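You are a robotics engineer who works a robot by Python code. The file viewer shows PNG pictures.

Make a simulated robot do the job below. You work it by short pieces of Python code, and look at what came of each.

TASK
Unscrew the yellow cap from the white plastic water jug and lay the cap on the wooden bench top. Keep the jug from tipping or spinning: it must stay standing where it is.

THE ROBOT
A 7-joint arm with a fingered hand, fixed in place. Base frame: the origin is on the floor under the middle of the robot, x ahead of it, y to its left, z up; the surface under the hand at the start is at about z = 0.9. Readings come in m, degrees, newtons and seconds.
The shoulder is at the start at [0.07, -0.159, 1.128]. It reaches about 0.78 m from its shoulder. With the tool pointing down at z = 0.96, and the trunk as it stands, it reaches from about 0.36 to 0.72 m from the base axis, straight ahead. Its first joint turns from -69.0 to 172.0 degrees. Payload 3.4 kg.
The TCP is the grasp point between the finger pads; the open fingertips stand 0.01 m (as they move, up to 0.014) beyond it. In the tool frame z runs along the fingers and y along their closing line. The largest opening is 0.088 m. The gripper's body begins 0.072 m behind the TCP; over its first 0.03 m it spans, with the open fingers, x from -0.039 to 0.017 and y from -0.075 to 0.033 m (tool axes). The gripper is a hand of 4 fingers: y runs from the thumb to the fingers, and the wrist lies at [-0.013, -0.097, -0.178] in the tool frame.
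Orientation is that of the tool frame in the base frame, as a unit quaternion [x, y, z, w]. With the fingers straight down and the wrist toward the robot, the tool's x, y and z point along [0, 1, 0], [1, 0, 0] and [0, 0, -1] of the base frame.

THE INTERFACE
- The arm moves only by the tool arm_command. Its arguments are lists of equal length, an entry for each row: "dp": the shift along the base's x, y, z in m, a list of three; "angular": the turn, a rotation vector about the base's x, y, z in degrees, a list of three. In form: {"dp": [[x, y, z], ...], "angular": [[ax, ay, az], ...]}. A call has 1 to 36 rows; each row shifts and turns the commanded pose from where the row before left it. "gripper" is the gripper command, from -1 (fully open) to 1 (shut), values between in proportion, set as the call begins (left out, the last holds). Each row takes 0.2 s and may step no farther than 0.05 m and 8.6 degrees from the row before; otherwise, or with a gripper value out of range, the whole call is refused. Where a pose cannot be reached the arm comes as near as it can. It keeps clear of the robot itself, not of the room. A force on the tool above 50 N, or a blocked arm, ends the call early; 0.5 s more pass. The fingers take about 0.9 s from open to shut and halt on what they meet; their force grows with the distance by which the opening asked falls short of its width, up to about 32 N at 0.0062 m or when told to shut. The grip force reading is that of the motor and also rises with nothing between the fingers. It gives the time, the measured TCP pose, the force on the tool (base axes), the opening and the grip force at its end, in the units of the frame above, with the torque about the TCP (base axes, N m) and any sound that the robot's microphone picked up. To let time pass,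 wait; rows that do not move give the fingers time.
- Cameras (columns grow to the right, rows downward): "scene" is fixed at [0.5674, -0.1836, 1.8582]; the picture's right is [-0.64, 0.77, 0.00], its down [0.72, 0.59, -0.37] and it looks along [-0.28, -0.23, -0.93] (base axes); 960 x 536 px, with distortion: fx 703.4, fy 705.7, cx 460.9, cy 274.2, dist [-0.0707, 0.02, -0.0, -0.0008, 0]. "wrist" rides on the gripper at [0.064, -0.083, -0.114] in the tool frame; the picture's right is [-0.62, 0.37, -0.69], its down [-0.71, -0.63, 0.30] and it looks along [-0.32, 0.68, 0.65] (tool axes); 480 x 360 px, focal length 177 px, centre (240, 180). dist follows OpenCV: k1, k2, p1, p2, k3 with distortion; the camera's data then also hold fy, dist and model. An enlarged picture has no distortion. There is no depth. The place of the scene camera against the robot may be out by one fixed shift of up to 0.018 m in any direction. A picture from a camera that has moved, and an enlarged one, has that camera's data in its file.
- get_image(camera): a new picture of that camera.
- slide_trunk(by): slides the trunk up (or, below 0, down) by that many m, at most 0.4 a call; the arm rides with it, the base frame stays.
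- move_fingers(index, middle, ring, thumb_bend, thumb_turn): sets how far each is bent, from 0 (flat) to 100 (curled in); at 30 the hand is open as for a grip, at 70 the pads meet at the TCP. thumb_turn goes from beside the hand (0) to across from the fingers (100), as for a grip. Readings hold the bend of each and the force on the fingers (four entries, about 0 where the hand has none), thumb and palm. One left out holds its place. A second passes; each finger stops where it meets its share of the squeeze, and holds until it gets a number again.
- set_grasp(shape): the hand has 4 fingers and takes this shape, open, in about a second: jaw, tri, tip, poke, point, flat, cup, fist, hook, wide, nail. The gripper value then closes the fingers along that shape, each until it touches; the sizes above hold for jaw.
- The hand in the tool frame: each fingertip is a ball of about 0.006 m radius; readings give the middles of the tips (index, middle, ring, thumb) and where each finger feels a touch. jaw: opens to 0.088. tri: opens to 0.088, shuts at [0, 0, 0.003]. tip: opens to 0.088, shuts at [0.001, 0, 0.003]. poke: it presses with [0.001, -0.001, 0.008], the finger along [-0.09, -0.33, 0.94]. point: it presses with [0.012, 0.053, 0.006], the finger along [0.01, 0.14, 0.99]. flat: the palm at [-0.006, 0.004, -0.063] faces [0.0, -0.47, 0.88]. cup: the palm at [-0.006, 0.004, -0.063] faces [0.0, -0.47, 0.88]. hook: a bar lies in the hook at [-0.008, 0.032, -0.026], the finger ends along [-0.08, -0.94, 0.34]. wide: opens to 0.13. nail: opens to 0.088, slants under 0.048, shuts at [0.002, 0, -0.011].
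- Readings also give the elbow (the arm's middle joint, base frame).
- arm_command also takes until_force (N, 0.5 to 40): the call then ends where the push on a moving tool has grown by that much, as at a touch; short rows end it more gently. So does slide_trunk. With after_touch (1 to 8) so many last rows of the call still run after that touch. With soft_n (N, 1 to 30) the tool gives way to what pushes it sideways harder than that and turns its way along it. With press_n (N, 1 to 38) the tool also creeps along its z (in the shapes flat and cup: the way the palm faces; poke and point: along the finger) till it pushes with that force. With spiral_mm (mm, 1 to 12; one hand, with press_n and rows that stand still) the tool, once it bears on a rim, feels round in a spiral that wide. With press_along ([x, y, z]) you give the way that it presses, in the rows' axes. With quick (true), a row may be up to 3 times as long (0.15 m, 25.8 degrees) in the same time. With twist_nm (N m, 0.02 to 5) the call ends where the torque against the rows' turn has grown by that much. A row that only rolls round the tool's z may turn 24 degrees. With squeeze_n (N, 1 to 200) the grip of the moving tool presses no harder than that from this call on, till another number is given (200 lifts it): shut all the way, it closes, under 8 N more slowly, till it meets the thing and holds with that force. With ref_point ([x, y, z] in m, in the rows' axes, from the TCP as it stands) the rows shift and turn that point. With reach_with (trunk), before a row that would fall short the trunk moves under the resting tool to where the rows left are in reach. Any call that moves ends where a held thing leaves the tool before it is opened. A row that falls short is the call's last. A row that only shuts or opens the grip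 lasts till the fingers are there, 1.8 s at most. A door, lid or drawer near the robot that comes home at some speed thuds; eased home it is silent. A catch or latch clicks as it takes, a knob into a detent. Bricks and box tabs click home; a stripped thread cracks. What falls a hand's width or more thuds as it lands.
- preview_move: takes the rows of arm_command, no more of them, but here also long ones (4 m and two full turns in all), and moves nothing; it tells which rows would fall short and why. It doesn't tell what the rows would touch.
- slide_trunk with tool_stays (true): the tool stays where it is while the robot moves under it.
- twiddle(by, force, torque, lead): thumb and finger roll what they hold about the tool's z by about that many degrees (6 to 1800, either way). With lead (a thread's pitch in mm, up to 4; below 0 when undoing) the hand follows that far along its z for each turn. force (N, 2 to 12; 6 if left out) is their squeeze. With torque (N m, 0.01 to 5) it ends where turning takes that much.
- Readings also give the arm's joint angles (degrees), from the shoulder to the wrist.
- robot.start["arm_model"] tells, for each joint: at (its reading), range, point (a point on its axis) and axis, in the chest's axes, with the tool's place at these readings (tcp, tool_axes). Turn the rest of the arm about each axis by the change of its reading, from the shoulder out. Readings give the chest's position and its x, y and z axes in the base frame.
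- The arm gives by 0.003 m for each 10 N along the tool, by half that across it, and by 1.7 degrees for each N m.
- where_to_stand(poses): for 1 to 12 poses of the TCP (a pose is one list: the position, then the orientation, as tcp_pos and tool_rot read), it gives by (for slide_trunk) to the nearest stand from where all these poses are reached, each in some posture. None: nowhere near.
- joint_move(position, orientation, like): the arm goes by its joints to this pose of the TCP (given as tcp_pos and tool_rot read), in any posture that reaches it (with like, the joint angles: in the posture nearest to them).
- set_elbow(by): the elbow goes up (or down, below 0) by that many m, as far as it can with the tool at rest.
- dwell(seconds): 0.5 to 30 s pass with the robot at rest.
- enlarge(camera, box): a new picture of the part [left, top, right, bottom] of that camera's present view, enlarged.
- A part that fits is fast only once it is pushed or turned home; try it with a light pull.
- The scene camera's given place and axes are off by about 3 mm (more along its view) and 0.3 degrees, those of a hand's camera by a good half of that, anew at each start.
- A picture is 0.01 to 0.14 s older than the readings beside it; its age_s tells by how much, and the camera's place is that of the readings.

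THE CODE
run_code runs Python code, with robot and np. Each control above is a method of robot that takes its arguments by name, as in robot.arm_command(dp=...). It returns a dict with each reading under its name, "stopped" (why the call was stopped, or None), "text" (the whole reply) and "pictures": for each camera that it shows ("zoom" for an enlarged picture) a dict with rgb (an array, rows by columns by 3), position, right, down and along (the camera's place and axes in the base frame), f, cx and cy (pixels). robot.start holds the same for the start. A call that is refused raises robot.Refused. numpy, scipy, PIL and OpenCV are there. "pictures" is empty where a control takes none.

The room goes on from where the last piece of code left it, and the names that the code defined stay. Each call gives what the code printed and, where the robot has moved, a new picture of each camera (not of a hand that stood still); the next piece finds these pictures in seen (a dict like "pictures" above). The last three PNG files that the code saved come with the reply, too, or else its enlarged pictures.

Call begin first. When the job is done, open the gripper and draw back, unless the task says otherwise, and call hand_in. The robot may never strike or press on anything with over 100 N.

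Request:
begin()

```text
The code runs in /workdir/runs/start0.
time: 0.0
tcp_pos: [0.3205, -0.4479, 1.3751]
tool_rot: [0.707, 0.708, 0.0, 0.0]
force: [0.5, 0.4, 0.7]
torque: [0.02, 0.0, 0.03]
finger_gap: 0.0878
gripper_force: 0.2
shape: jaw
bend: [30.0, 30.0, 30.0, 30.0, 97.0]
finger forces: [0.0, 0.0, 0.1, 0.1, 0.0, 0.1]
fingertips: [[0.0052, 0.0493, 0.0019], [-0.0092, 0.05, 0.0034], [-0.0235, 0.0501, -0.0003], [-0.0002, -0.0495, 0.0005]]
joint angles: [158.4, 7.9, -93.6, 50.2, -115.5, 108.5, 116.7]
elbow: [0.1685, -0.2238, 1.381]
trunk travel left (down, up): [-0.75, 0.09]
chest position: [0.001, -0.0011, 1.1268]
chest axes: [[1.0, 0.0, -0.0001], [0.0, 1.0, 0.0015], [0.0001, -0.0015, 1.0]]
at 0 s; pictures: scene, wrist
```

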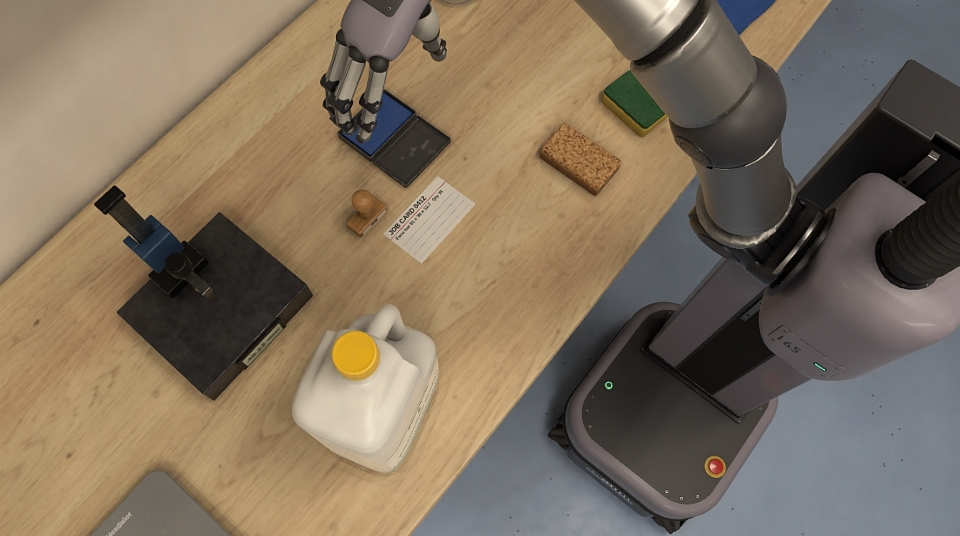

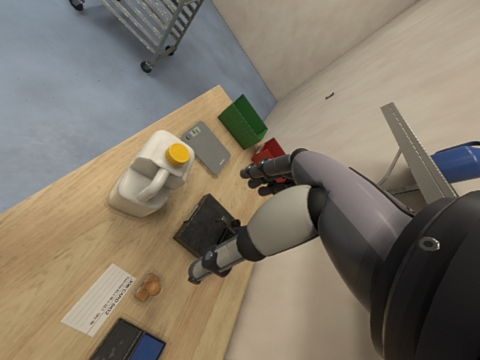

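```python
s=robot.start
for k,v in s.items():
    if k not in('pictures','text'): print(k,v)
for c,p in s['pictures'].items():
    print(c,{k:v for k,v in p.items() if k!='rgb'})
z=robot.enlarge(camera='scene',box=[270,285,470,485])
print({k:v for k,v in z['pictures']['zoom'].items() if k!='rgb'})
z2=robot.enlarge(camera='wrist',box=[90,110,230,230])
print({k:v for k,v in z2['pictures']['zoom'].items() if k!='rgb'})
```

```text
stopped None
time 0.0
tcp_pos [0.3205, -0.4479, 1.3751]
tool_rot [0.707, 0.708, 0.0, 0.0]
force [0.5, 0.4, 0.7]
torque [0.02, 0.0, 0.03]
finger_gap 0.0878
gripper_force 0.2
shape jaw
bend [30.0, 30.0, 30.0, 30.0, 97.0]
finger forces [0.0, 0.0, 0.1, 0.1, 0.0, 0.1]
fingertips [[0.0052, 0.0493, 0.0019], [-0.0092, 0.05, 0.0034], [-0.0235, 0.0501, -0.0003], [-0.0002, -0.0495, 0.0005]]
joint angles [158.4, 7.9, -93.6, 50.2, -115.5, 108.5, 116.7]
elbow [0.1685, -0.2238, 1.381]
trunk travel left (down, up) [-0.75, 0.09]
chest position [0.001, -0.0011, 1.1268]
chest axes [[1.0, 0.0, -0.0001], [0.0, 1.0, 0.0015], [0.0001, -0.0015, 1.0]]
arm_model {'at': [158.45, 7.9, -93.63, 50.18, -115.53, 108.48, 116.66], 'range': [[-66.0, 170.0], [-23.0, 147.0], [-147.0, 147.0], [2.0, 144.0], [-164.0, 164.0], [-115.0, 115.0], [-172.0, 172.0]], 'point': [[0.0699, -0.0905, 0.0004], [0.0699, -0.1571, 0.0005], [0.1005, -0.1685, 0.0778], [0.1686, -0.2234, 0.2553], [0.1925, -0.2875, 0.3252], [0.2221, -0.4557, 0.4268], [0.2552, -0.4558, 0.3829]], 'axis': [[0.0, -1.0, 0.0015], [0.9301, -0.0005, -0.3673], [0.3638, -0.1361, 0.9215], [0.925, -0.0633, -0.3746], [0.149, -0.8465, 0.5111], [0.7139, 0.4497, 0.5367], [0.6017, -0.0019, -0.7987]], 'slides': [False, False, False, False, False, False, False], 'tcp': [0.319, -0.4436, 0.2489], 'tool_axes': [[0.0002, 1.0, -0.0023], [1.0, -0.0002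, -0.0002], [-0.0002, -0.0023, -1.0]]}
scene {'position': array([ 0.5674, -0.1836,  1.8582]), 'right': array([-0.6385,  0.7696,  0.    ]), 'down': array([ 0.716 ,  0.594 , -0.3667]), 'along': array([-0.2822, -0.2341, -0.9304]), 'f': 703.4, 'cx': 460.9, 'cy': 274.2, 'fy': 705.7, 'dist': array([-0.0707,  0.02  , -0.    , -0.0008,  0.    ]), 'model': 'radial', 'age_s': 0.054}
wrist {'position': array([ 0.2357, -0.3821,  1.4886]), 'right': array([ 0.3679, -0.621 ,  0.692 ]), 'down': array([-0.6301, -0.7139, -0.3057]), 'along': array([ 0.6839, -0.3236, -0.654 ]), 'f': 177.4, 'cx': 240.0, 'cy': 180.0, 'age_s': 0.036}
{'position': array([ 0.5674, -0.1836,  1.8582]), 'right': array([-0.6385,  0.7696,  0.    ]), 'down': array([ 0.716 ,  0.594 , -0.3667]), 'along': array([-0.2822, -0.2341, -0.9304]), 'f': 1875.5, 'cx': 724.8, 'cy': -28.8, 'age_s': 0.054}
{'position': array([ 0.2357, -0.3821,  1.4886]), 'right': array([ 0.3679, -0.621 ,  0.692 ]), 'down': array([-0.6301, -0.7139, -0.3057]), 'along': array([ 0.6839, -0.3236, -0.654 ]), 'f': 532.1, 'cx': 480.0, 'cy': 210.0, 'age_s': 0.036}
at 0 s; pictures: 002_zoom.png, 003_zoom.png
```

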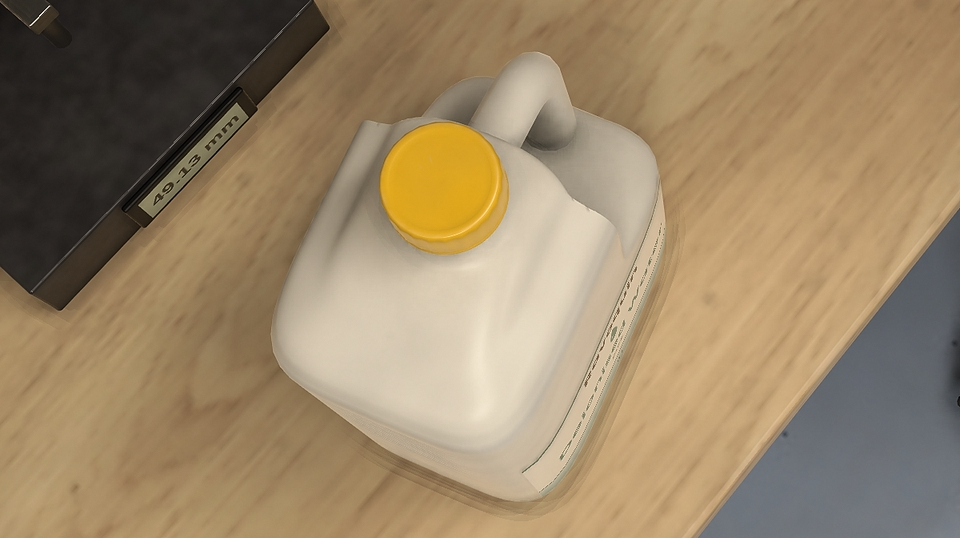

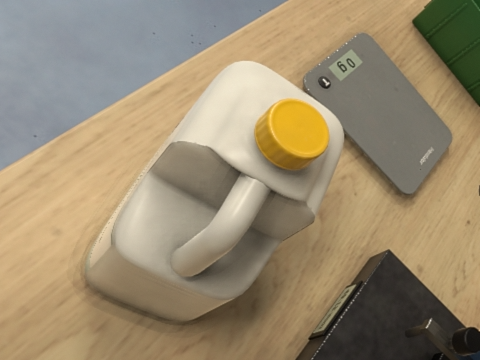

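```python
import cv2
from scipy.spatial.transform import Rotation as R
from PIL import Image
np.set_printoptions(precision=4,suppress=True)
def ray(p,u,v):
    fy=p.get('fy',p['f'])
    if 'dist' in p:
        K=np.array([[p['f'],0,p['cx']],[0,fy,p['cy']],[0,0,1]])
        x,y=cv2.undistortPoints(np.array([[[u,v]]],float),K,np.array(p['dist']))[0,0]
    else:
        x,y=(u-p['cx'])/p['f'],(v-p['cy'])/fy
    d=np.array(p['along'])+x*np.array(p['right'])+y*np.array(p['down'])
    return np.array(p['position']),d/np.linalg.norm(d)
def tri(rs):
    A=np.zeros((3,3));b=np.zeros(3)
    for o,d in rs:
        M=np.eye(3)-np.outer(d,d);A+=M;b+=M@o
    x=np.linalg.solve(A,b)
    return x,[np.linalg.norm((np.eye(3)-np.outer(d,d))@(x-o)) for o,d in rs]
def onz(p,u,v,z):
    o,d=ray(p,u,v);return o+d*(z-o[2])/d[2]
def proj(p,X):
    X=np.atleast_2d(X)-np.array(p['position'])
    c=np.stack([X@np.array(p['right']),X@np.array(p['down']),X@np.array(p['along'])],1)
    x=c[:,0]/c[:,2];y=c[:,1]/c[:,2]
    if 'dist' in p:
        k1,k2,p1,p2,k3=p['dist'];r2=x*x+y*y;g=1+k1*r2+k2*r2**2+k3*r2**3
        x,y=x*g+2*p1*x*y+p2*(r2+2*x*x),y*g+p1*(r2+2*y*y)+2*p2*x*y
    return np.stack([p['cx']+p['f']*x,p['cy']+p.get('fy',p['f'])*y],1)
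Z0=z['pictures']['zoom'];W0=z2['pictures']['zoom']
S0=s['pictures']['scene'];Ww0=s['pictures']['wrist']
print(Z0['rgb'].shape,W0['rgb'].shape)
c,e=tri([ray(Z0,441,180),ray(W0,298,128)]);print(c,e)
print(np.linalg.norm(onz(Z0,380,180,c[2])-onz(Z0,503,180,c[2])))
for a,b in [((421,263),(111,263)),((475,204),(62,319)),((440,177),(86,337)),((384,234),(136,281))]:
    print(tri([ray(S0,*a),ray(Ww0,*b)]))
```

```text
(538, 960, 3) (360, 480, 3)
[ 0.4908 -0.385   1.1618] [np.float64(0.0026014316224247827), np.float64(0.0026014316224247944)]
0.047023077793271126
(array([ 0.2942, -0.4825,  0.8819]), [np.float64(0.004524445263864825), np.float64(0.004524445263864569)])
(array([ 0.1692, -0.4825,  0.8889]), [np.float64(0.0025030962317197274), np.float64(0.0025030962317197855)])
(array([ 0.1599, -0.5568,  0.8721]), [np.float64(0.006686274322228056), np.float64(0.006686274322228233)])
(array([ 0.2911, -0.5674,  0.8658]), [np.float64(0.0004941102714250046), np.float64(0.0004941102714248597)])
at 0 s; pictures: none, as the robot has not moved
```

```python
p0=np.array(s['tcp_pos'])
for zt in (1.25,1.15):
  for yaw in (-120,-90,-60,-30,0,30,60,90):
    try:
        r=robot.preview_move(dp=[list(np.array([0.49,-0.385,1.375])-p0),[0,0,zt-1.375]],angular=[[0,0,yaw],[0,0,0]])
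        print(zt,yaw,r['text'])
    except robot.Refused as ex: print(zt,yaw,'ref',ex)
```

```text
1.25 -120 would fall short: row 1, 2 (row 1: joint 7 at its end (1 is at the shoulder); short by 0.087 m and 57.0 degrees; another posture of the arm reaches the last pose; with reach_with the robot looks for a place from which the rows are in reach)
fingertips at the last pose, as now bent (base frame): [[0.468, -0.428, 1.248], [0.456, -0.422, 1.247], [0.444, -0.415, 1.25], [0.514, -0.34, 1.249]]
1.25 -90 would fall short: row 1, 2 (row 1: joint 7 at its end (1 is at the shoulder); short by 0.066 m and 33.0 degrees; another posture of the arm reaches the last pose; with reach_with the robot looks for a place from which the rows are in reach)
fingertips at the last pose, as now bent (base frame): [[0.494, -0.432, 1.248], [0.48, -0.433, 1.247], [0.466, -0.433, 1.25], [0.489, -0.333, 1.249]]
1.25 -60 would fall short: row 1, 2 (row 1: joint 7 at its end (1 is at the shoulder); short by 0.033 m and 12.0 degrees; another posture of the arm reaches the last pose; with reach_with the robot looks for a place from which the rows are in reach)
fingertips at the last pose, as now bent (base frame): [[0.517, -0.423, 1.248], [0.506, -0.431, 1.247], [0.494, -0.438, 1.25], [0.464, -0.34, 1.249]]
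1.25 -30 every row is in reach
fingertips at the last pose, as now bent (base frame): [[0.533, -0.404, 1.248], [0.527, -0.416, 1.247], [0.52, -0.428, 1.25], [0.445, -0.358, 1.249]]
1.25 0 would fall short: row 1 (row 1: the arm is stretched; short by 0.021 m and 0.0 degrees; another posture of the arm reaches the last pose; with reach_with the robot looks for a place from which the rows are in reach)
fingertips at the last pose, as now bent (base frame): [[0.538, -0.378, 1.248], [0.539, -0.392, 1.247], [0.539, -0.406, 1.25], [0.439, -0.383, 1.249]]
1.25 30 would fall short: row 1, 2 (row 1: joint 6 at its end (1 is at the shoulder); short by 0.08 m and 14.0 degrees; another posture of the arm reaches the last pose; with reach_with the robot looks for a place from which the rows are in reach)
fingertips at the last pose, as now bent (base frame): [[0.528, -0.355, 1.248], [0.536, -0.366, 1.247], [0.543, -0.378, 1.25], [0.445, -0.408, 1.249]]
1.25 60 would fall short: row 1, 2 (row 1: joint 6 at its end (1 is at the shoulder); short by 0.115 m and 38.0 degrees; the last pose is in reach with the trunk moved by 0.05 m; with reach_with the robot looks for a place from which the rows are in reach)
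fingertips at the last pose, as now bent (base frame): [[0.509, -0.338, 1.248], [0.521, -0.345, 1.247], [0.533, -0.352, 1.25], [0.464, -0.427, 1.249]]
1.25 90 would fall short: row 1, 2 (row 1: joint 6 at its end (1 is at the shoulder); short by 0.13 m and 65.0 degrees; no clear posture reaches the last pose from here; with reach_with the robot looks for a place from which the rows are in reach)
fingertips at the last pose, as now bent (base frame): [[0.484, -0.334, 1.248], [0.498, -0.333, 1.247], [0.512, -0.333, 1.25], [0.489, -0.433, 1.249]]
1.15 -120 would fall short: row 1, 2 (row 1: joint 7 at its end (1 is at the shoulder); short by 0.087 m and 57.0 degrees; another posture of the arm reaches the last pose; with reach_with the robot looks for a place from which the rows are in reach)
fingertips at the last pose, as now bent (base frame): [[0.468, -0.428, 1.148], [0.456, -0.422, 1.147], [0.444, -0.415, 1.15], [0.514, -0.34, 1.149]]
1.15 -90 would fall short: row 1, 2 (row 1: joint 7 at its end (1 is at the shoulder); short by 0.066 m and 33.0 degrees; another posture of the arm reaches the last pose; with reach_with the robot looks for a place from which the rows are in reach)
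fingertips at the last pose, as now bent (base frame): [[0.494, -0.432, 1.148], [0.48, -0.433, 1.147], [0.466, -0.433, 1.15], [0.489, -0.333, 1.149]]
1.15 -60 would fall short: row 1, 2 (row 1: joint 7 at its end (1 is at the shoulder); short by 0.033 m and 12.0 degrees; another posture of the arm reaches the last pose; with reach_with the robot looks for a place from which the rows are in reach)
fingertips at the last pose, as now bent (base frame): [[0.517, -0.423, 1.148], [0.506, -0.431, 1.147], [0.494, -0.438, 1.15], [0.464, -0.34, 1.149]]
1.15 -30 every row is in reach
fingertips at the last pose, as now bent (base frame): [[0.533, -0.404, 1.148], [0.527, -0.416, 1.147], [0.52, -0.428, 1.15], [0.445, -0.358, 1.149]]
1.15 0 would fall short: row 1 (row 1: the arm is stretched; short by 0.021 m and 0.0 degrees; another posture of the arm reaches the last pose; with reach_with the robot looks for a place from which the rows are in reach)
fingertips at the last pose, as now bent (base frame): [[0.538, -0.378, 1.148], [0.539, -0.392, 1.147], [0.539, -0.406, 1.15], [0.439, -0.383, 1.149]]
1.15 30 would fall short: row 1, 2 (row 1: joint 6 at its end (1 is at the shoulder); short by 0.08 m and 14.0 degrees; another posture of the arm reaches the last pose; with reach_with the robot looks for a place from which the rows are in reach)
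fingertips at the last pose, as now bent (base frame): [[0.528, -0.355, 1.148], [0.536, -0.366, 1.147], [0.543, -0.378, 1.15], [0.445, -0.408, 1.149]]
1.15 60 would fall short: row 1, 2 (row 1: joint 6 at its end (1 is at the shoulder); short by 0.115 m and 38.0 degrees; another posture of the arm reaches the last pose; with reach_with the robot looks for a place from which the rows are in reach)
fingertips at the last pose, as now bent (base frame): [[0.509, -0.338, 1.148], [0.521, -0.345, 1.147], [0.533, -0.352, 1.15], [0.464, -0.427, 1.149]]
1.15 90 would fall short: row 1, 2 (row 1: joint 6 at its end (1 is at the shoulder); short by 0.13 m and 65.0 degrees; the last pose is in reach with the trunk moved by 0.05 m; with reach_with the robot looks for a place from which the rows are in reach)
fingertips at the last pose, as now bent (base frame): [[0.484, -0.334, 1.148], [0.498, -0.333, 1.147], [0.512, -0.333, 1.15], [0.489, -0.433, 1.149]]
at 0 s; pictures: scene, wrist
```

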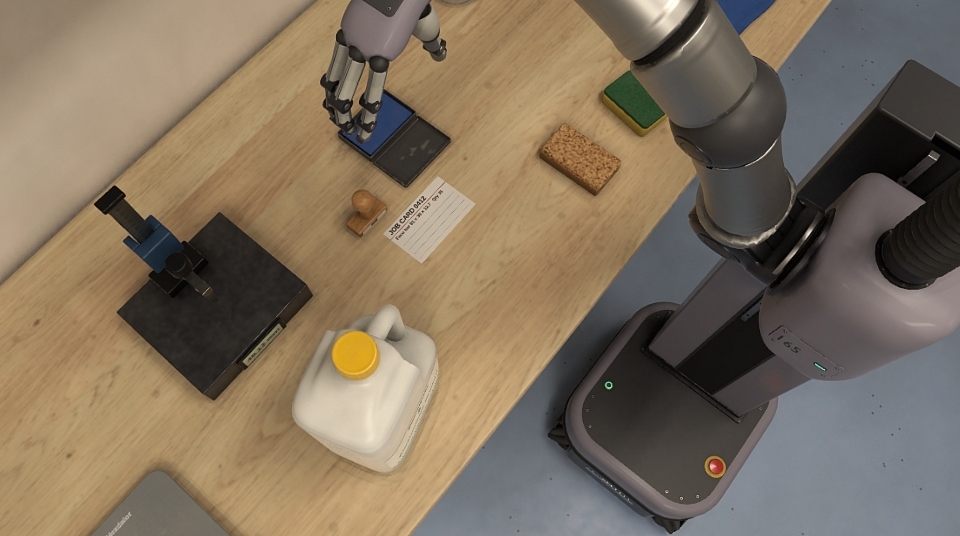

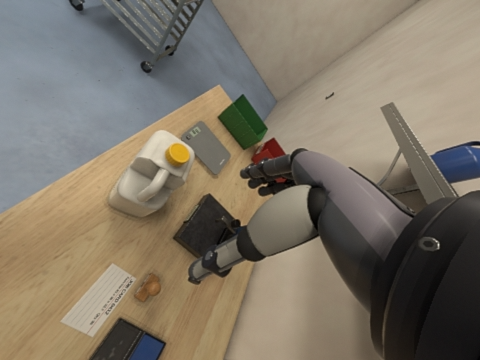

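```python
am=s['arm_model']
q0=np.array(am['at']);rng=np.array(am['range']);PT=np.array(am['point']);AX=np.array(am['axis'])
AX=AX/np.linalg.norm(AX,axis=1)[:,None]
T0=np.array(am['tcp']);R0=np.array(am['tool_axes']).T
def fk(q):
    Rm=np.eye(3);t=np.zeros(3);pts=[];axs=[]
    for i in range(7):
        pts.append(Rm@PT[i]+t);axs.append(Rm@AX[i])
        Ri=R.from_rotvec(AX[i]*np.radians(q[i]-q0[i])).as_matrix()
        t=t+Rm@(PT[i]-Ri@PT[i]);Rm=Rm@Ri
    return Rm@T0+t,Rm@R0,np.array(pts),np.array(axs)
from scipy.optimize import least_squares
Rdown=np.array([[0,1,0],[1,0,0],[0,0,-1.]]).T
def Ryaw(y): return R.from_euler('z',y,degrees=True).as_matrix()@Rdown
def ik(p,Rt,qi,chest,w=1e-4):
    def f(q):
        a,b,_,_=fk(q)
        return np.r_[a+chest-p,0.3*R.from_matrix(b@Rt.T).as_rotvec(),w*np.radians(q-qi)]
    r=least_squares(f,np.clip(qi,rng[:,0]+2.01,rng[:,1]-2.01),bounds=(rng[:,0]+2,rng[:,1]-2),max_nfev=60)
    return r.x,np.linalg.norm(r.fun[:6])
import time
t=time.time()
for cz in (1.127,1.2):
  chest=np.array([0.001,-0.001,cz])
  for sgn in (1,-1):
    q=q0.copy()
    for yaw in np.arange(0,sgn*121,sgn*15):
        q,e=ik(np.array([0.49,-0.385,1.15]),Ryaw(yaw),q,chest)
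        print(cz,yaw,np.round(q),round(e,4),np.round(fk(q)[2][3]+chest,2))
print(time.time()-t)
```

```text
1.127 0 [ 136.  -11.  -73.   89. -100.   75.  105.] 0.0 [ 0.27 -0.13  1.32]
1.127 15 [ 137.   -5.  -70.   83. -101.   82.   94.] 0.0 [ 0.27 -0.16  1.33]
1.127 30 [ 138.    1.  -67.   75. -105.   89.   84.] 0.0 [ 0.27 -0.19  1.33]
1.127 45 [ 137.    7.  -64.   66. -109.   96.   77.] 0.0 [ 0.27 -0.22  1.32]
1.127 60 [ 135.   14.  -59.   54. -115.  104.   70.] 0.0 [ 0.27 -0.25  1.31]
1.127 75 [ 133.   21.  -47.   40. -125.  111.   66.] 0.0 [ 0.27 -0.28  1.29]
1.127 90 [ 134.   33.   -9.   31. -162.  113.   66.] 0.0081 [ 0.26 -0.32  1.27]
1.127 105 [ 137.   29.  -15.   39. -162.  113.   50.] 0.031 [ 0.25 -0.3   1.29]
1.127 120 [ 138.   24.  -22.   46. -162.  113.   33.] 0.051 [ 0.26 -0.28  1.3 ]
1.127 0 [ 136.  -11.  -73.   89. -100.   75.  105.] 0.0 [ 0.27 -0.13  1.32]
1.127 -15 [134. -17. -76.  93. -99.  69. 118.] 0.0 [ 0.28 -0.1   1.31]
1.127 -30 [ 133.  -21.  -75.   95. -105.   62.  135.] 0.0 [ 0.27 -0.08  1.31]
1.127 -45 [ 142.  -21.  -64.   95. -125.   50.  160.] 0.0 [ 0.25 -0.08  1.33]
1.127 -60 [  95.  -21. -121.   92.  -88.   87.  168.] 0.0 [ 0.34 -0.08  1.17]
1.127 -75 [  92.  -21. -125.   98.  -90.   89.  170.] 0.0509 [ 0.34 -0.08  1.15]
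1.127 -90 [  86.  -16. -134.  103.  -90.   96.  170.] 0.1085 [ 0.35 -0.1   1.13]
1.127 -105 [  80.   -8. -145.  105.  -93.  109.  170.] 0.1617 [ 0.35 -0.14  1.1 ]
1.127 -120 [  81.   -5. -145.  106. -100.  113.  170.] 0.2116 [ 0.35 -0.15  1.11]
1.2 0 [130. -12. -70.  97. -91.  70.  95.] 0.0 [ 0.29 -0.13  1.37]
1.2 15 [132.  -6. -67.  91. -94.  77.  84.] 0.0 [ 0.29 -0.16  1.38]
1.2 30 [131.  -0. -66.  84. -98.  84.  75.] 0.0 [ 0.29 -0.18  1.38]
1.2 45 [ 132.    6.  -61.   75. -106.   90.   67.] 0.0 [ 0.28 -0.21  1.38]
1.2 60 [ 130.   11.  -59.   65. -111.   98.   60.] 0.0 [ 0.29 -0.23  1.36]
1.2 75 [ 127.   15.  -55.   54. -116.  105.   53.] 0.0 [ 0.29 -0.26  1.35]
1.2 90 [ 125.   21.  -46.   42. -127.  111.   48.] 0.0 [ 0.29 -0.28  1.33]
1.2 105 [ 126.   32.  -11.   33. -162.  113.   47.] 0.005 [ 0.28 -0.31  1.31]
1.2 120 [ 128.   27.  -19.   40. -162.  113.   31.] 0.0226 [ 0.28 -0.29  1.33]
1.2 0 [130. -12. -70.  97. -91.  70.  95.] 0.0 [ 0.29 -0.13  1.37]
1.2 -15 [129. -17. -71. 101. -91.  63. 109.] 0.0 [ 0.29 -0.1   1.37]
1.2 -30 [131. -21. -68. 103. -97.  52. 127.] 0.0 [ 0.28 -0.08  1.37]
1.2 -45 [ 138.  -21.  -58.  103. -115.   40.  152.] 0.0 [ 0.26 -0.08  1.39]
1.2 -60 [ 135.  -21.  -60.  101. -122.   39.  170.] 0.0221 [ 0.27 -0.08  1.38]
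1.2 -75 [  82.  -21. -124.  103.  -82.   86.  170.] 0.051 [ 0.34 -0.08  1.18]
1.2 -90 [  83.  -21. -123.  109.  -86.   86.  170.] 0.1095 [ 0.34 -0.08  1.18]
1.2 -105 [  84.  -21. -123.  114.  -89.   86.  170.] 0.1679 [ 0.34 -0.08  1.19]
1.2 -120 [  72.   -6. -145.  114.  -95.  113.  170.] 0.2196 [ 0.34 -0.15  1.13]
4.48796010017395
at 0 s; pictures: none, as the robot has not moved
```

```python
last=dict(s)
def show(r,full=False):
    global last
    last=r
    Rm=R.from_quat(r['tool_rot']).as_matrix()
    rv=R.from_matrix(Rm@Rdown.T).as_rotvec(degrees=True)
    print('t',r['time'],'pos',r['tcp_pos'],'rv',np.round(rv,1),'F',r['force'],'T',r['torque'],'gap',r['finger_gap'],'gf',r['gripper_force'],'stop',r['stopped'])
    if full: print(r['text'])
    else: print('   q',r['joint angles'],'chest',r['chest position'],'ff',r['finger forces'])
    return r
def rows(p,Rt,step=0.03,astep=6):
    pc=np.array(last['tcp_pos']);Rc=R.from_quat(last['tool_rot']).as_matrix()
    d=np.array(p)-pc;rv=R.from_matrix(Rt@Rc.T).as_rotvec(degrees=True)
    n=int(max(1,np.ceil(np.linalg.norm(d)/step),np.ceil(np.linalg.norm(rv)/astep)))
    return [list(map(float,d/n))]*n,[list(map(float,rv/n))]*n
def goto(p,yaw,step=0.03,astep=6,full=False,**kw):
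    Rt=Ryaw(yaw) if np.isscalar(yaw) else yaw
    dp,an=rows(p,Rt,step,astep)
    return show(robot.arm_command(dp=dp,angular=an,**kw),full)
views=[]
def look(cam='wrist'):
    return robot.get_image(camera=cam)['pictures'][cam]
r=goto([0.40,-0.42,1.27],0,full=True)
views.append(look())
```

```text
t 2.5 pos [0.399, -0.4189, 1.2705] rv [ 0.1 -0.1  0.1] F [0.1, -0.6, -0.8] T [0.01, -0.02, 0.03] gap 0.0878 gf 0.1 stop None
time: 2.5
tcp_pos: [0.399, -0.4189, 1.2705]
tool_rot: [0.707, 0.708, 0.001, 0.0]
force: [0.1, -0.6, -0.8]
torque: [0.01, -0.02, 0.03]
finger_gap: 0.0878
gripper_force: 0.1
shape: jaw
bend: [30.0, 30.0, 30.0, 30.0, 97.0]
finger forces: [0.0, 0.0, 0.0, 0.0, 0.0, 0.0]
fingertips: [[0.0052, 0.0493, 0.0019], [-0.0092, 0.05, 0.0034], [-0.0235, 0.0501, -0.0003], [-0.0002, -0.0495, 0.0005]]
joint angles: [146.4, -5.6, -87.3, 77.9, -109.1, 93.3, 107.6]
elbow: [0.2286, -0.1627, 1.3622]
joints allow a turn about the tool's z of: [70.0, -60.0]
trunk travel left (down, up): [-0.75, 0.09]
chest position: [0.0013, -0.0008, 1.1268]
chest axes: [[1.0, 0.0, -0.0004], [0.0, 1.0, 0.0013], [0.0004, -0.0013, 1.0]]
at 3 s; pictures: scene, wrist
```

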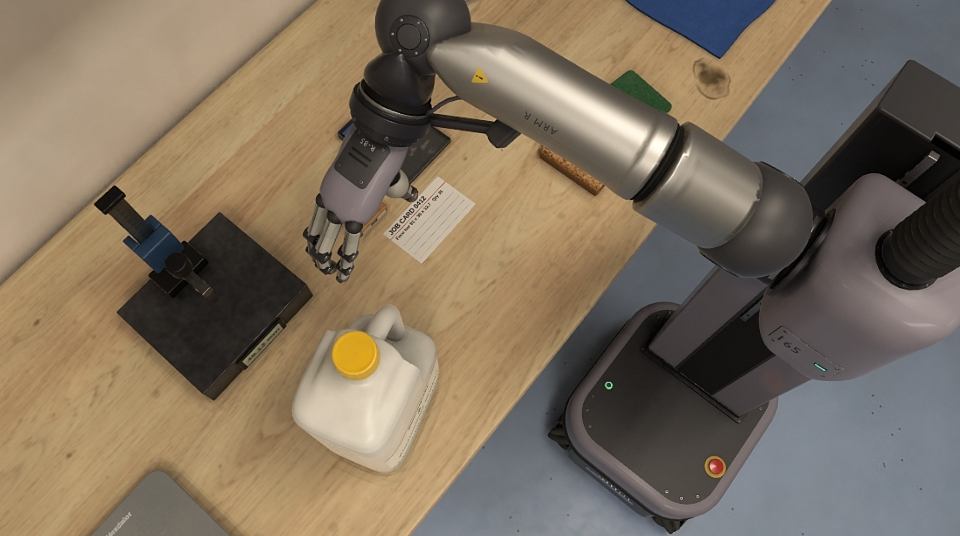

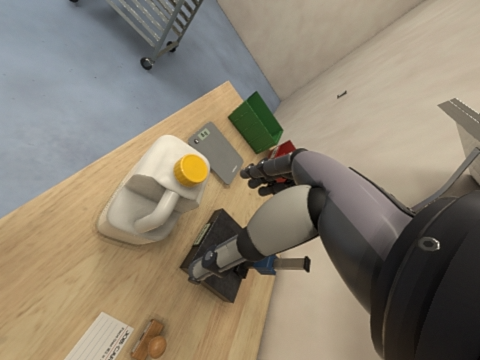

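```python
def zoom_at(X,half=30,cam='wrist'):
    p=look(cam);u,v=proj(p,X)[0]
    if cam=='wrist': box=[int(u-half*4/3),int(v-half),int(u+half*4/3),int(v+half)]
    else: box=[int(u-half*16/9),int(v-half),int(u+half*16/9),int(v+half)]
    return robot.enlarge(camera=cam,box=box)['pictures']['zoom']
C=np.array([0.4908,-0.385,1.155])
zs=[zoom_at(C,33)]
goto([0.46,-0.41,1.23],0)
zs.append(zoom_at(C,45))
goto([0.48,-0.40,1.22],50)
zs.append(zoom_at(C,45))
goto([0.49,-0.40,1.22],-25)
zs.append(zoom_at(C,45))
Image.fromarray(np.vstack([np.hstack([zs[0]['rgb'],zs[1]['rgb']]),np.hstack([zs[2]['rgb'],zs[3]['rgb']])])).save('a.png')
```

```text
t 3.7 pos [0.4604, -0.4075, 1.2306] rv [0.1 0.1 0.1] F [0.4, 0.6, 0.0] T [0.01, -0.01, -0.03] gap 0.0878 gf 0.0 stop None
   q [139.6, -6.6, -82.4, 77.4, -103.7, 86.9, 110.4] chest [0.0009, -0.0008, 1.1279] ff [0.0, 0.0, 0.0, 0.0, 0.1, 0.1]
t 6.0 pos [0.4786, -0.4016, 1.2187] rv [ 0.1  0.3 49.8] F [0.4, -0.3, 0.5] T [0.01, -0.04, 0.01] gap 0.0878 gf 0.0 stop None
   q [138.0, 15.3, -67.1, 44.2, -109.0, 108.8, 84.9] chest [0.0008, -0.0011, 1.1277] ff [0.0, 0.0, 0.0, 0.1, 0.1, 0.0]
t 9.1 pos [0.4905, -0.4016, 1.2201] rv [ -0.3  -0.3 -25. ] F [-0.4, -0.3, -0.2] T [-0.02, -0.01, -0.02] gap 0.0878 gf 0.1 stop None
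   q [133.5, -14.7, -84.9, 80.6, -105.3, 75.0, 135.8] chest [0.0009, -0.0006, 1.1277] ff [0.0, 0.1, 0.1, 0.0, 0.0, 0.0]
at 9 s; pictures: scene, wrist, a.png
```

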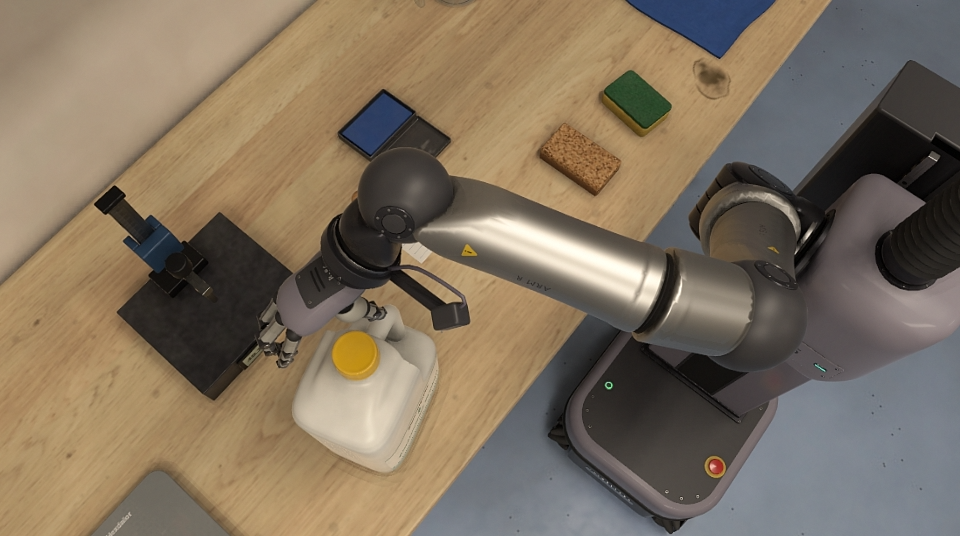

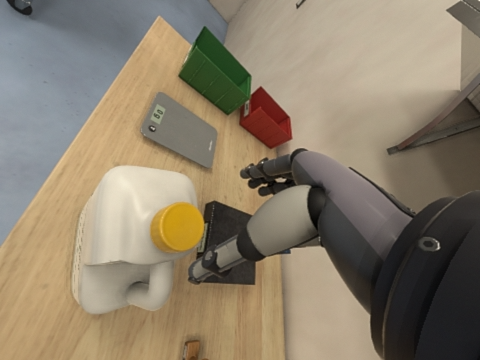

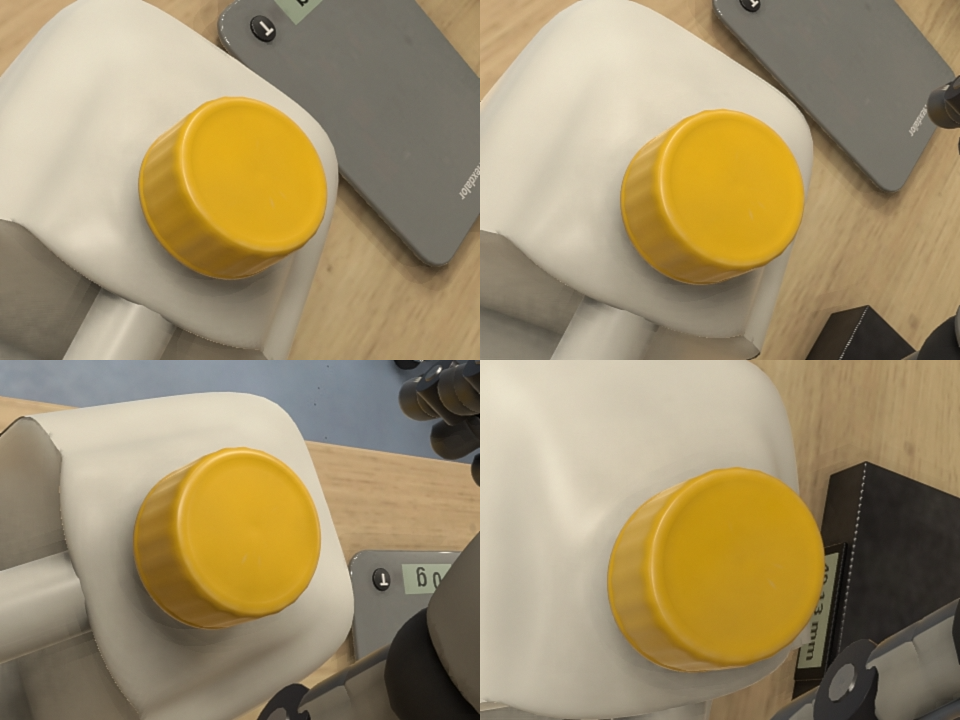

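```python
def ymask(rgb):
    h=cv2.cvtColor(np.ascontiguousarray(rgb),cv2.COLOR_RGB2HSV)
    m=((h[...,0]>12)&(h[...,0]<32)&(h[...,1]>150)&(h[...,2]>70)).astype(np.uint8)
    m=cv2.morphologyEx(m,cv2.MORPH_OPEN,np.ones((3,3),np.uint8))
    n,l,st,_=cv2.connectedComponentsWithStats(m)
    k=1+np.argmax(st[1:,4]);return (l==k).astype(np.uint8)
def hull(p):
    m=ymask(p['rgb']);cs,_=cv2.findContours(m,cv2.RETR_EXTERNAL,cv2.CHAIN_APPROX_NONE)
    return cv2.convexHull(max(cs,key=len))[:,0,:].astype(float)
th=np.linspace(0,2*np.pi,72,endpoint=False);DIR=np.stack([np.cos(th),np.sin(th)],1)
def cyl(x):
    cx,cy,zt,h,rr=x[:5]
    ring=lambda r_,z_:np.c_[cx+r_*np.cos(th),cy+r_*np.sin(th),np.full(72,z_)]
    return np.vstack([ring(rr-0.002,zt),ring(rr,zt-0.002),ring(rr,zt-h)])
def fitcap(ps,x0):
    H=[(hull(p)@DIR.T).max(0)+0.5 for p in ps]
    def f(x):
        return np.concatenate([((proj(p,cyl(x))@DIR.T).max(0)-h)/p['f']*np.linalg.norm(x[:3]-p['position'])*1000 for p,h in zip(ps,H)])
    r=least_squares(f,x0);return r.x,np.sqrt((r.fun.reshape(len(ps),-1)**2).mean(1))
x0=np.r_[0.49,-0.385,1.16,0.02,0.0235]
print(fitcap(zs,x0));print(fitcap(zs+[W0],x0));print(fitcap(zs+[W0,Z0],x0))
X,_=fitcap(zs+[W0],x0)
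ims=[]
for p in zs:
    im=p['rgb'].copy()
    for u,v in proj(p,cyl(X)): cv2.circle(im,(int(u),int(v)),1,(255,0,0),-1)
    ims.append(im)
Image.fromarray(np.vstack([np.hstack(ims[:2]),np.hstack(ims[2:])])).save('a.png')
```

```text
(array([ 0.4833, -0.3846,  1.1735,  0.0232,  0.0233]), array([0.5982, 0.898 , 0.4809, 0.3485]))
(array([ 0.483 , -0.3842,  1.1738,  0.0234,  0.0232]), array([0.4532, 1.0135, 0.6636, 0.2998, 0.8854]))
(array([ 0.4875, -0.3853,  1.1682,  0.0248,  0.0237]), array([0.6282, 1.6122, 1.3191, 2.5047, 1.6567, 3.5457]))
at 9 s; pictures: a.png
```

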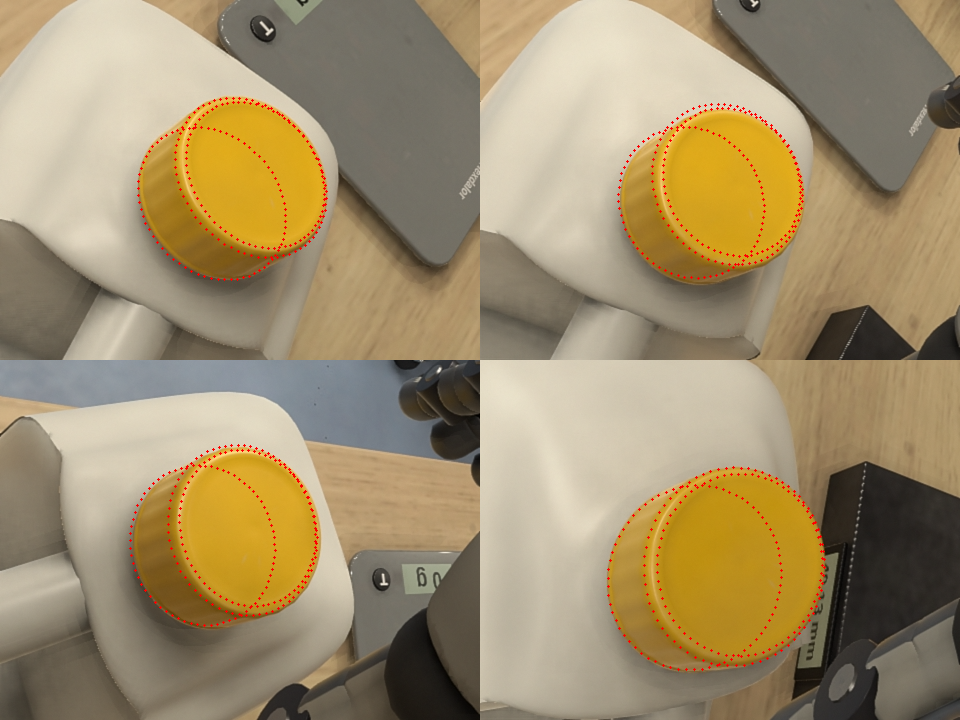

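```python
CAP=np.array([0.4832,-0.3845,1.1735])
r=show(robot.set_grasp(shape='tri'),True)
r=goto([CAP[0],CAP[1],1.20],-25,step=0.01,full=True)
zs.append(zoom_at(CAP,60))
print(fitcap(zs+[W0],x0))
zz=robot.enlarge(camera='scene',box=[240,240,480,490])
```

```text
t 10.0 pos [0.4905, -0.4017, 1.2201] rv [ -0.4  -0.2 -24.9] F [-0.2, 0.2, 0.3] T [-0.01, 0.01, 0.01] gap 0.0864 gf 0.0 stop None
time: 10.0
tcp_pos: [0.4905, -0.4017, 1.2201]
tool_rot: [0.843, 0.538, -0.001, 0.004]
force: [-0.2, 0.2, 0.3]
torque: [-0.01, 0.01, 0.01]
finger_gap: 0.0864
gripper_force: 0.0
shape: tri
bend: [31.0, 30.0, 92.0, 30.0, 97.0]
finger forces: [0.0, 0.0, 0.0, 0.1, 0.0, 0.1]
fingertips: [[0.0075, 0.0488, 0.0022], [-0.006, 0.0502, 0.0029], [-0.021, -0.0059, -0.0411], [-0.0002, -0.0495, 0.0005]]
joint angles: [133.5, -14.8, -84.9, 80.6, -105.3, 74.9, 135.7]
elbow: [0.272, -0.1159, 1.3162]
trunk travel left (down, up): [-0.75, 0.09]
chest position: [0.0009, -0.0007, 1.1277]
chest axes: [[1.0, 0.0, -0.0006], [0.0, 1.0, 0.0011], [0.0006, -0.0011, 1.0]]
t 11.2 pos [0.4834, -0.382, 1.2003] rv [ -0.1   0.1 -25.1] F [0.4, -0.3, 0.1] T [-0.01, 0.03, -0.01] gap 0.0864 gf 0.0 stop None
time: 11.2
tcp_pos: [0.4834, -0.382, 1.2003]
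tool_rot: [0.844, 0.537, -0.001, 0.0]
force: [0.4, -0.3, 0.1]
torque: [-0.01, 0.03, -0.01]
finger_gap: 0.0864
gripper_force: 0.0
shape: tri
bend: [31.0, 30.0, 95.0, 30.0, 97.0]
finger forces: [0.0, 0.0, 0.0, 0.0, 0.1, 0.1]
fingertips: [[0.0075, 0.0488, 0.0022], [-0.006, 0.0502, 0.0029], [-0.0217, -0.0052, -0.0459], [-0.0002, -0.0495, 0.0005]]
joint angles: [133.1, -19.5, -83.9, 88.3, -104.0, 73.4, 133.2]
elbow: [0.2732, -0.0926, 1.3126]
joints allow a turn about the tool's z of: [0.0, -90.0]
trunk travel left (down, up): [-0.75, 0.09]
chest position: [0.0008, -0.0004, 1.1277]
chest axes: [[1.0, 0.0, -0.0006], [0.0, 1.0, 0.0009], [0.0006, -0.0009, 1.0]]
(array([ 0.4832, -0.3843,  1.1737,  0.0236,  0.0232]), array([0.4191, 1.0715, 0.5774, 0.2543, 0.4552, 0.9353]))
at 11 s; pictures: scene, wrist, 039_zoom.png, 040_zoom.png
```

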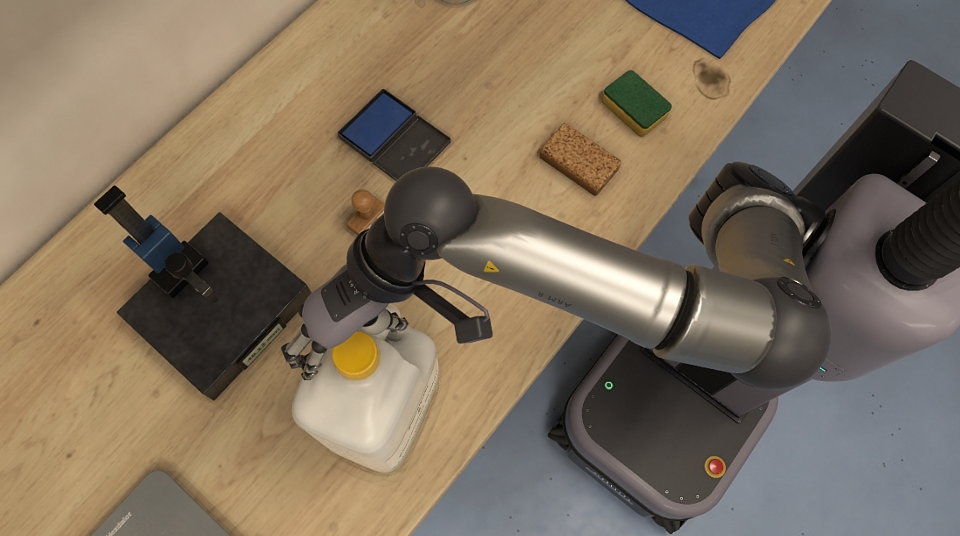

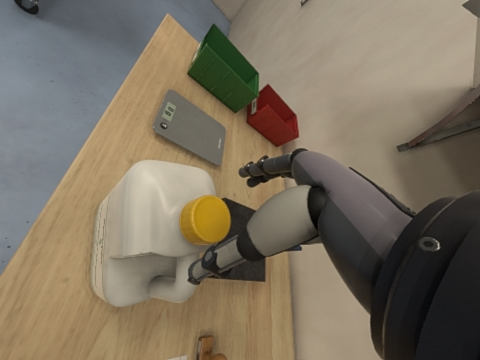

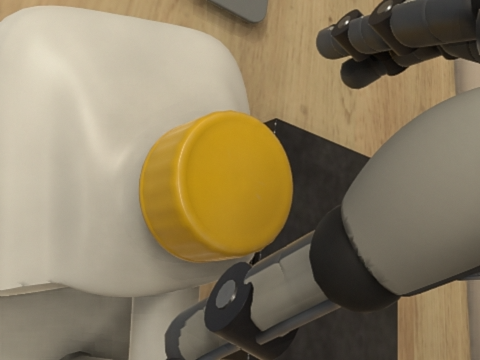

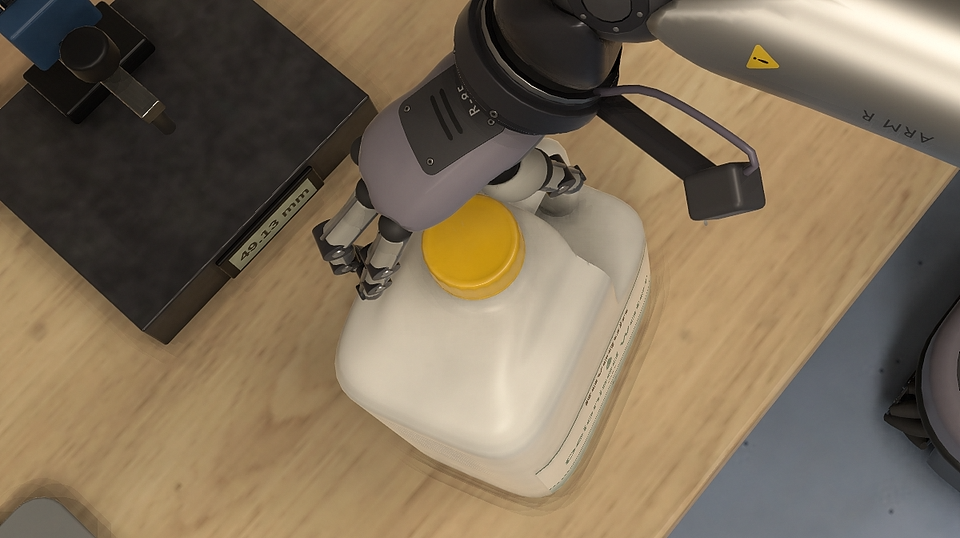

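```python
r=goto([CAP[0],CAP[1],1.19],-10,step=0.01,astep=4)
r=goto([CAP[0],CAP[1],1.1645],-10,step=0.005,until_force=4,full=True)
r=show(robot.dwell(seconds=0.5))
z1=zoom_at(CAP,70)
print(fitcap(zs+[W0,z1],x0))
REFBOX=[270,285,470,485]
ref=robot.enlarge(camera='scene',box=REFBOX)['pictures']['zoom']
```

```text
t 12.4 pos [0.4841, -0.3859, 1.1892] rv [  0.4  -0.1 -10. ] F [0.8, -0.2, 0.0] T [0.0, -0.03, -0.02] gap 0.0864 gf 0.0 stop None
   q [135.9, -14.4, -79.4, 86.7, -101.4, 77.0, 117.7] chest [0.0008, -0.0009, 1.1277] ff [0.0, 0.1, 0.0, 0.0, 0.0, 0.1]
t 13.9 pos [0.4829, -0.3831, 1.1657] rv [ -0.1   0.1 -10. ] F [0.0, -0.3, 1.3] T [-0.02, 0.01, 0.01] gap 0.0864 gf 0.0 stop None
time: 13.9
tcp_pos: [0.4829, -0.3831, 1.1657]
tool_rot: [0.766, 0.643, -0.001, 0.0]
force: [0.0, -0.3, 1.3]
torque: [-0.02, 0.01, 0.01]
finger_gap: 0.0864
gripper_force: 0.0
shape: tri
bend: [31.0, 30.0, 95.0, 30.0, 97.0]
finger forces: [0.0, 0.0, 0.0, 0.0, 0.0, 0.1]
fingertips: [[0.0075, 0.0488, 0.0022], [-0.006, 0.0502, 0.0029], [-0.0217, -0.0052, -0.0459], [-0.0002, -0.0495, 0.0005]]
joint angles: [134.6, -16.0, -78.0, 91.2, -99.4, 74.3, 114.5]
elbow: [0.2736, -0.1048, 1.3159]
joints allow a turn about the tool's z of: [10.0, -90.0]
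trunk travel left (down, up): [-0.75, 0.09]
chest position: [0.0009, -0.0007, 1.1277]
chest axes: [[1.0, 0.0, -0.0006], [0.0, 1.0, 0.0011], [0.0006, -0.0011, 1.0]]
t 14.4 pos [0.483, -0.3831, 1.1658] rv [ -0.1   0.1 -10. ] F [-0.6, -1.0, -0.7] T [0.03, -0.02, 0.06] gap 0.0864 gf 0.1 stop None
   q [134.6, -16.0, -78.0, 91.2, -99.4, 74.3, 114.6] chest [0.0009, -0.0006, 1.1277] ff [0.1, 0.0, 0.0, 0.0, 0.0, 0.0]
(array([ 0.4841, -0.3842,  1.1725,  0.024 ,  0.0231]), array([0.4356, 1.3421, 0.5412, 0.7183, 0.7226, 0.8032, 2.5751]))
at 14 s; pictures: scene, wrist, 046_zoom.png, 047_zoom.png
```

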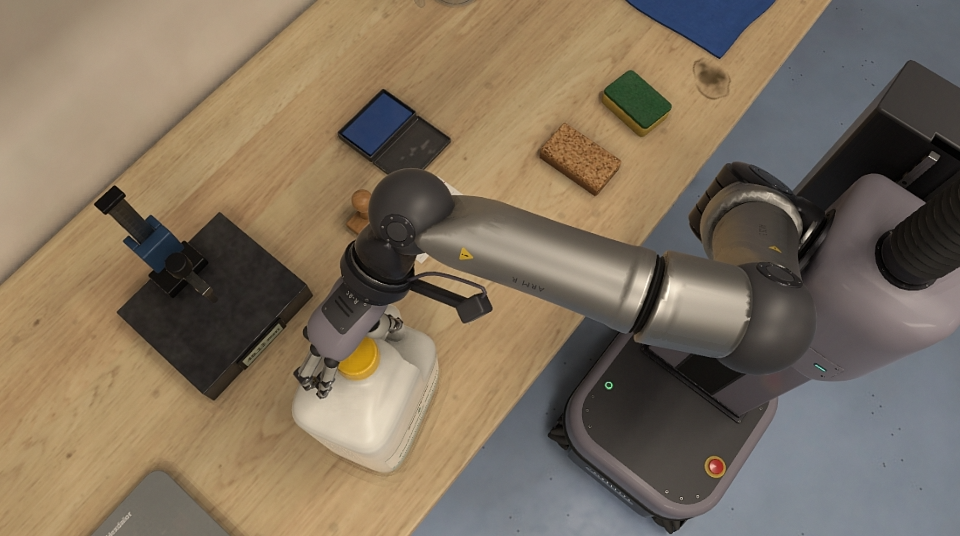

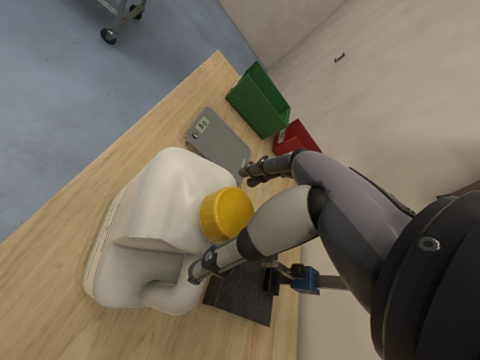

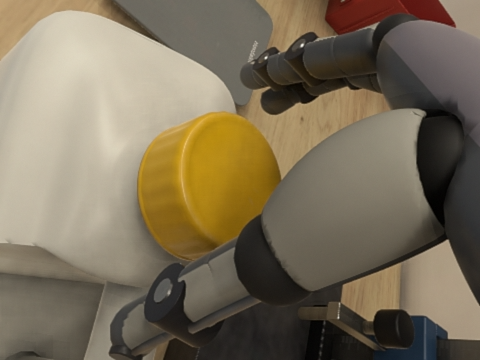

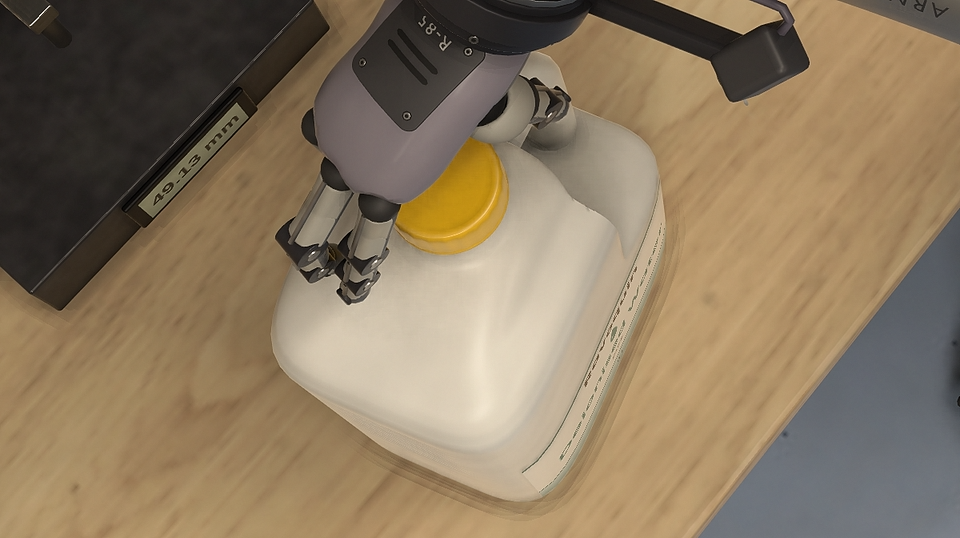

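```python
Z3=[0,0,0]
r=show(robot.arm_command(dp=[[0,-0.001,0],Z3],angular=[Z3,Z3]))
r=show(robot.arm_command(dp=[Z3]*6,angular=[Z3]*6,gripper=1,squeeze_n=8),True)
r=show(robot.dwell(seconds=1),True)
z1=zoom_at(CAP,70)
cur=robot.enlarge(camera='scene',box=REFBOX)['pictures']['zoom']
```

```text
t 15.2 pos [0.4824, -0.3857, 1.1659] rv [ -0.1   0.1 -10. ] F [0.1, 0.0, -0.4] T [-0.02, 0.02, -0.01] gap 0.0864 gf 0.1 stop None
   q [134.6, -15.8, -78.1, 91.2, -99.4, 74.3, 114.3] chest [0.0009, -0.0006, 1.1277] ff [0.1, 0.0, 0.0, 0.1, 0.1, 0.0]
t 18.3 pos [0.4842, -0.3852, 1.1651] rv [ -0.1   0.1 -10. ] F [1.1, -0.2, -0.6] T [-0.03, 0.03, -0.01] gap 0.0408 gf 7.8 stop None
time: 18.3
tcp_pos: [0.4842, -0.3852, 1.1651]
tool_rot: [0.766, 0.643, -0.001, 0.0]
force: [1.1, -0.2, -0.6]
mean force: [0.68, 0.05, 0.16]
torque: [-0.03, 0.03, -0.01]
finger_gap: 0.0408
gripper_force: 7.8
shape: tri
bend: [51.0, 51.0, 100.0, 52.0, 100.0]
finger forces: [4.1, 4.2, 0.0, 0.0, 6.8, 0.1]
fingertips: [[0.0073, 0.0274, 0.0033], [-0.0079, 0.0268, 0.003], [-0.0209, -0.0041, -0.055], [0.0, -0.0268, 0.0021]]
touch: [[0.0057, 0.0227, 0.0036], [-0.0072, 0.0231, 0.0026], -, [-0.0004, -0.0235, 0.0022]]
joint angles: [134.6, -15.8, -78.1, 91.2, -99.4, 74.3, 114.3]
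elbow: [0.2698, -0.1119, 1.3164]
joints allow a turn about the tool's z of: [10.0, -90.0]
trunk travel left (down, up): [-0.75, 0.09]
chest position: [0.0013, -0.0006, 1.1277]
chest axes: [[1.0, 0.0, -0.001], [0.0, 1.0, 0.0011], [0.001, -0.0011, 1.0]]
t 19.3 pos [0.4841, -0.3852, 1.1651] rv [ -0.1   0.1 -10. ] F [1.0, 0.0, -0.7] T [-0.01, -0.03, -0.01] gap 0.0408 gf 8.5 stop None
time: 19.3
tcp_pos: [0.4841, -0.3852, 1.1651]
tool_rot: [0.766, 0.643, -0.001, 0.0]
force: [1.0, 0.0, -0.7]
mean force: [1.67, 0.31, -0.07]
torque: [-0.01, -0.03, -0.01]
finger_gap: 0.0408
gripper_force: 8.5
shape: tri
bend: [51.0, 51.0, 100.0, 52.0, 100.0]
finger forces: [4.1, 4.3, 0.0, 0.0, 7.0, 0.1]
fingertips: [[0.0073, 0.0274, 0.0033], [-0.0079, 0.0268, 0.003], [-0.0209, -0.0041, -0.055], [0.0, -0.0268, 0.0021]]
touch: [[0.006, 0.0223, 0.0031], [-0.0077, 0.023, 0.0027], -, [-0.0019, -0.023, 0.0022]]
joint angles: [134.6, -15.8, -78.1, 91.2, -99.4, 74.3, 114.3]
elbow: [0.2698, -0.1119, 1.3164]
trunk travel left (down, up): [-0.75, 0.09]
chest position: [0.0013, -0.0006, 1.1277]
chest axes: [[1.0, 0.0, -0.001], [0.0, 1.0, 0.0011], [0.001, -0.0011, 1.0]]
at 19 s; pictures: scene, wrist, 053_zoom.png, 054_zoom.png
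```

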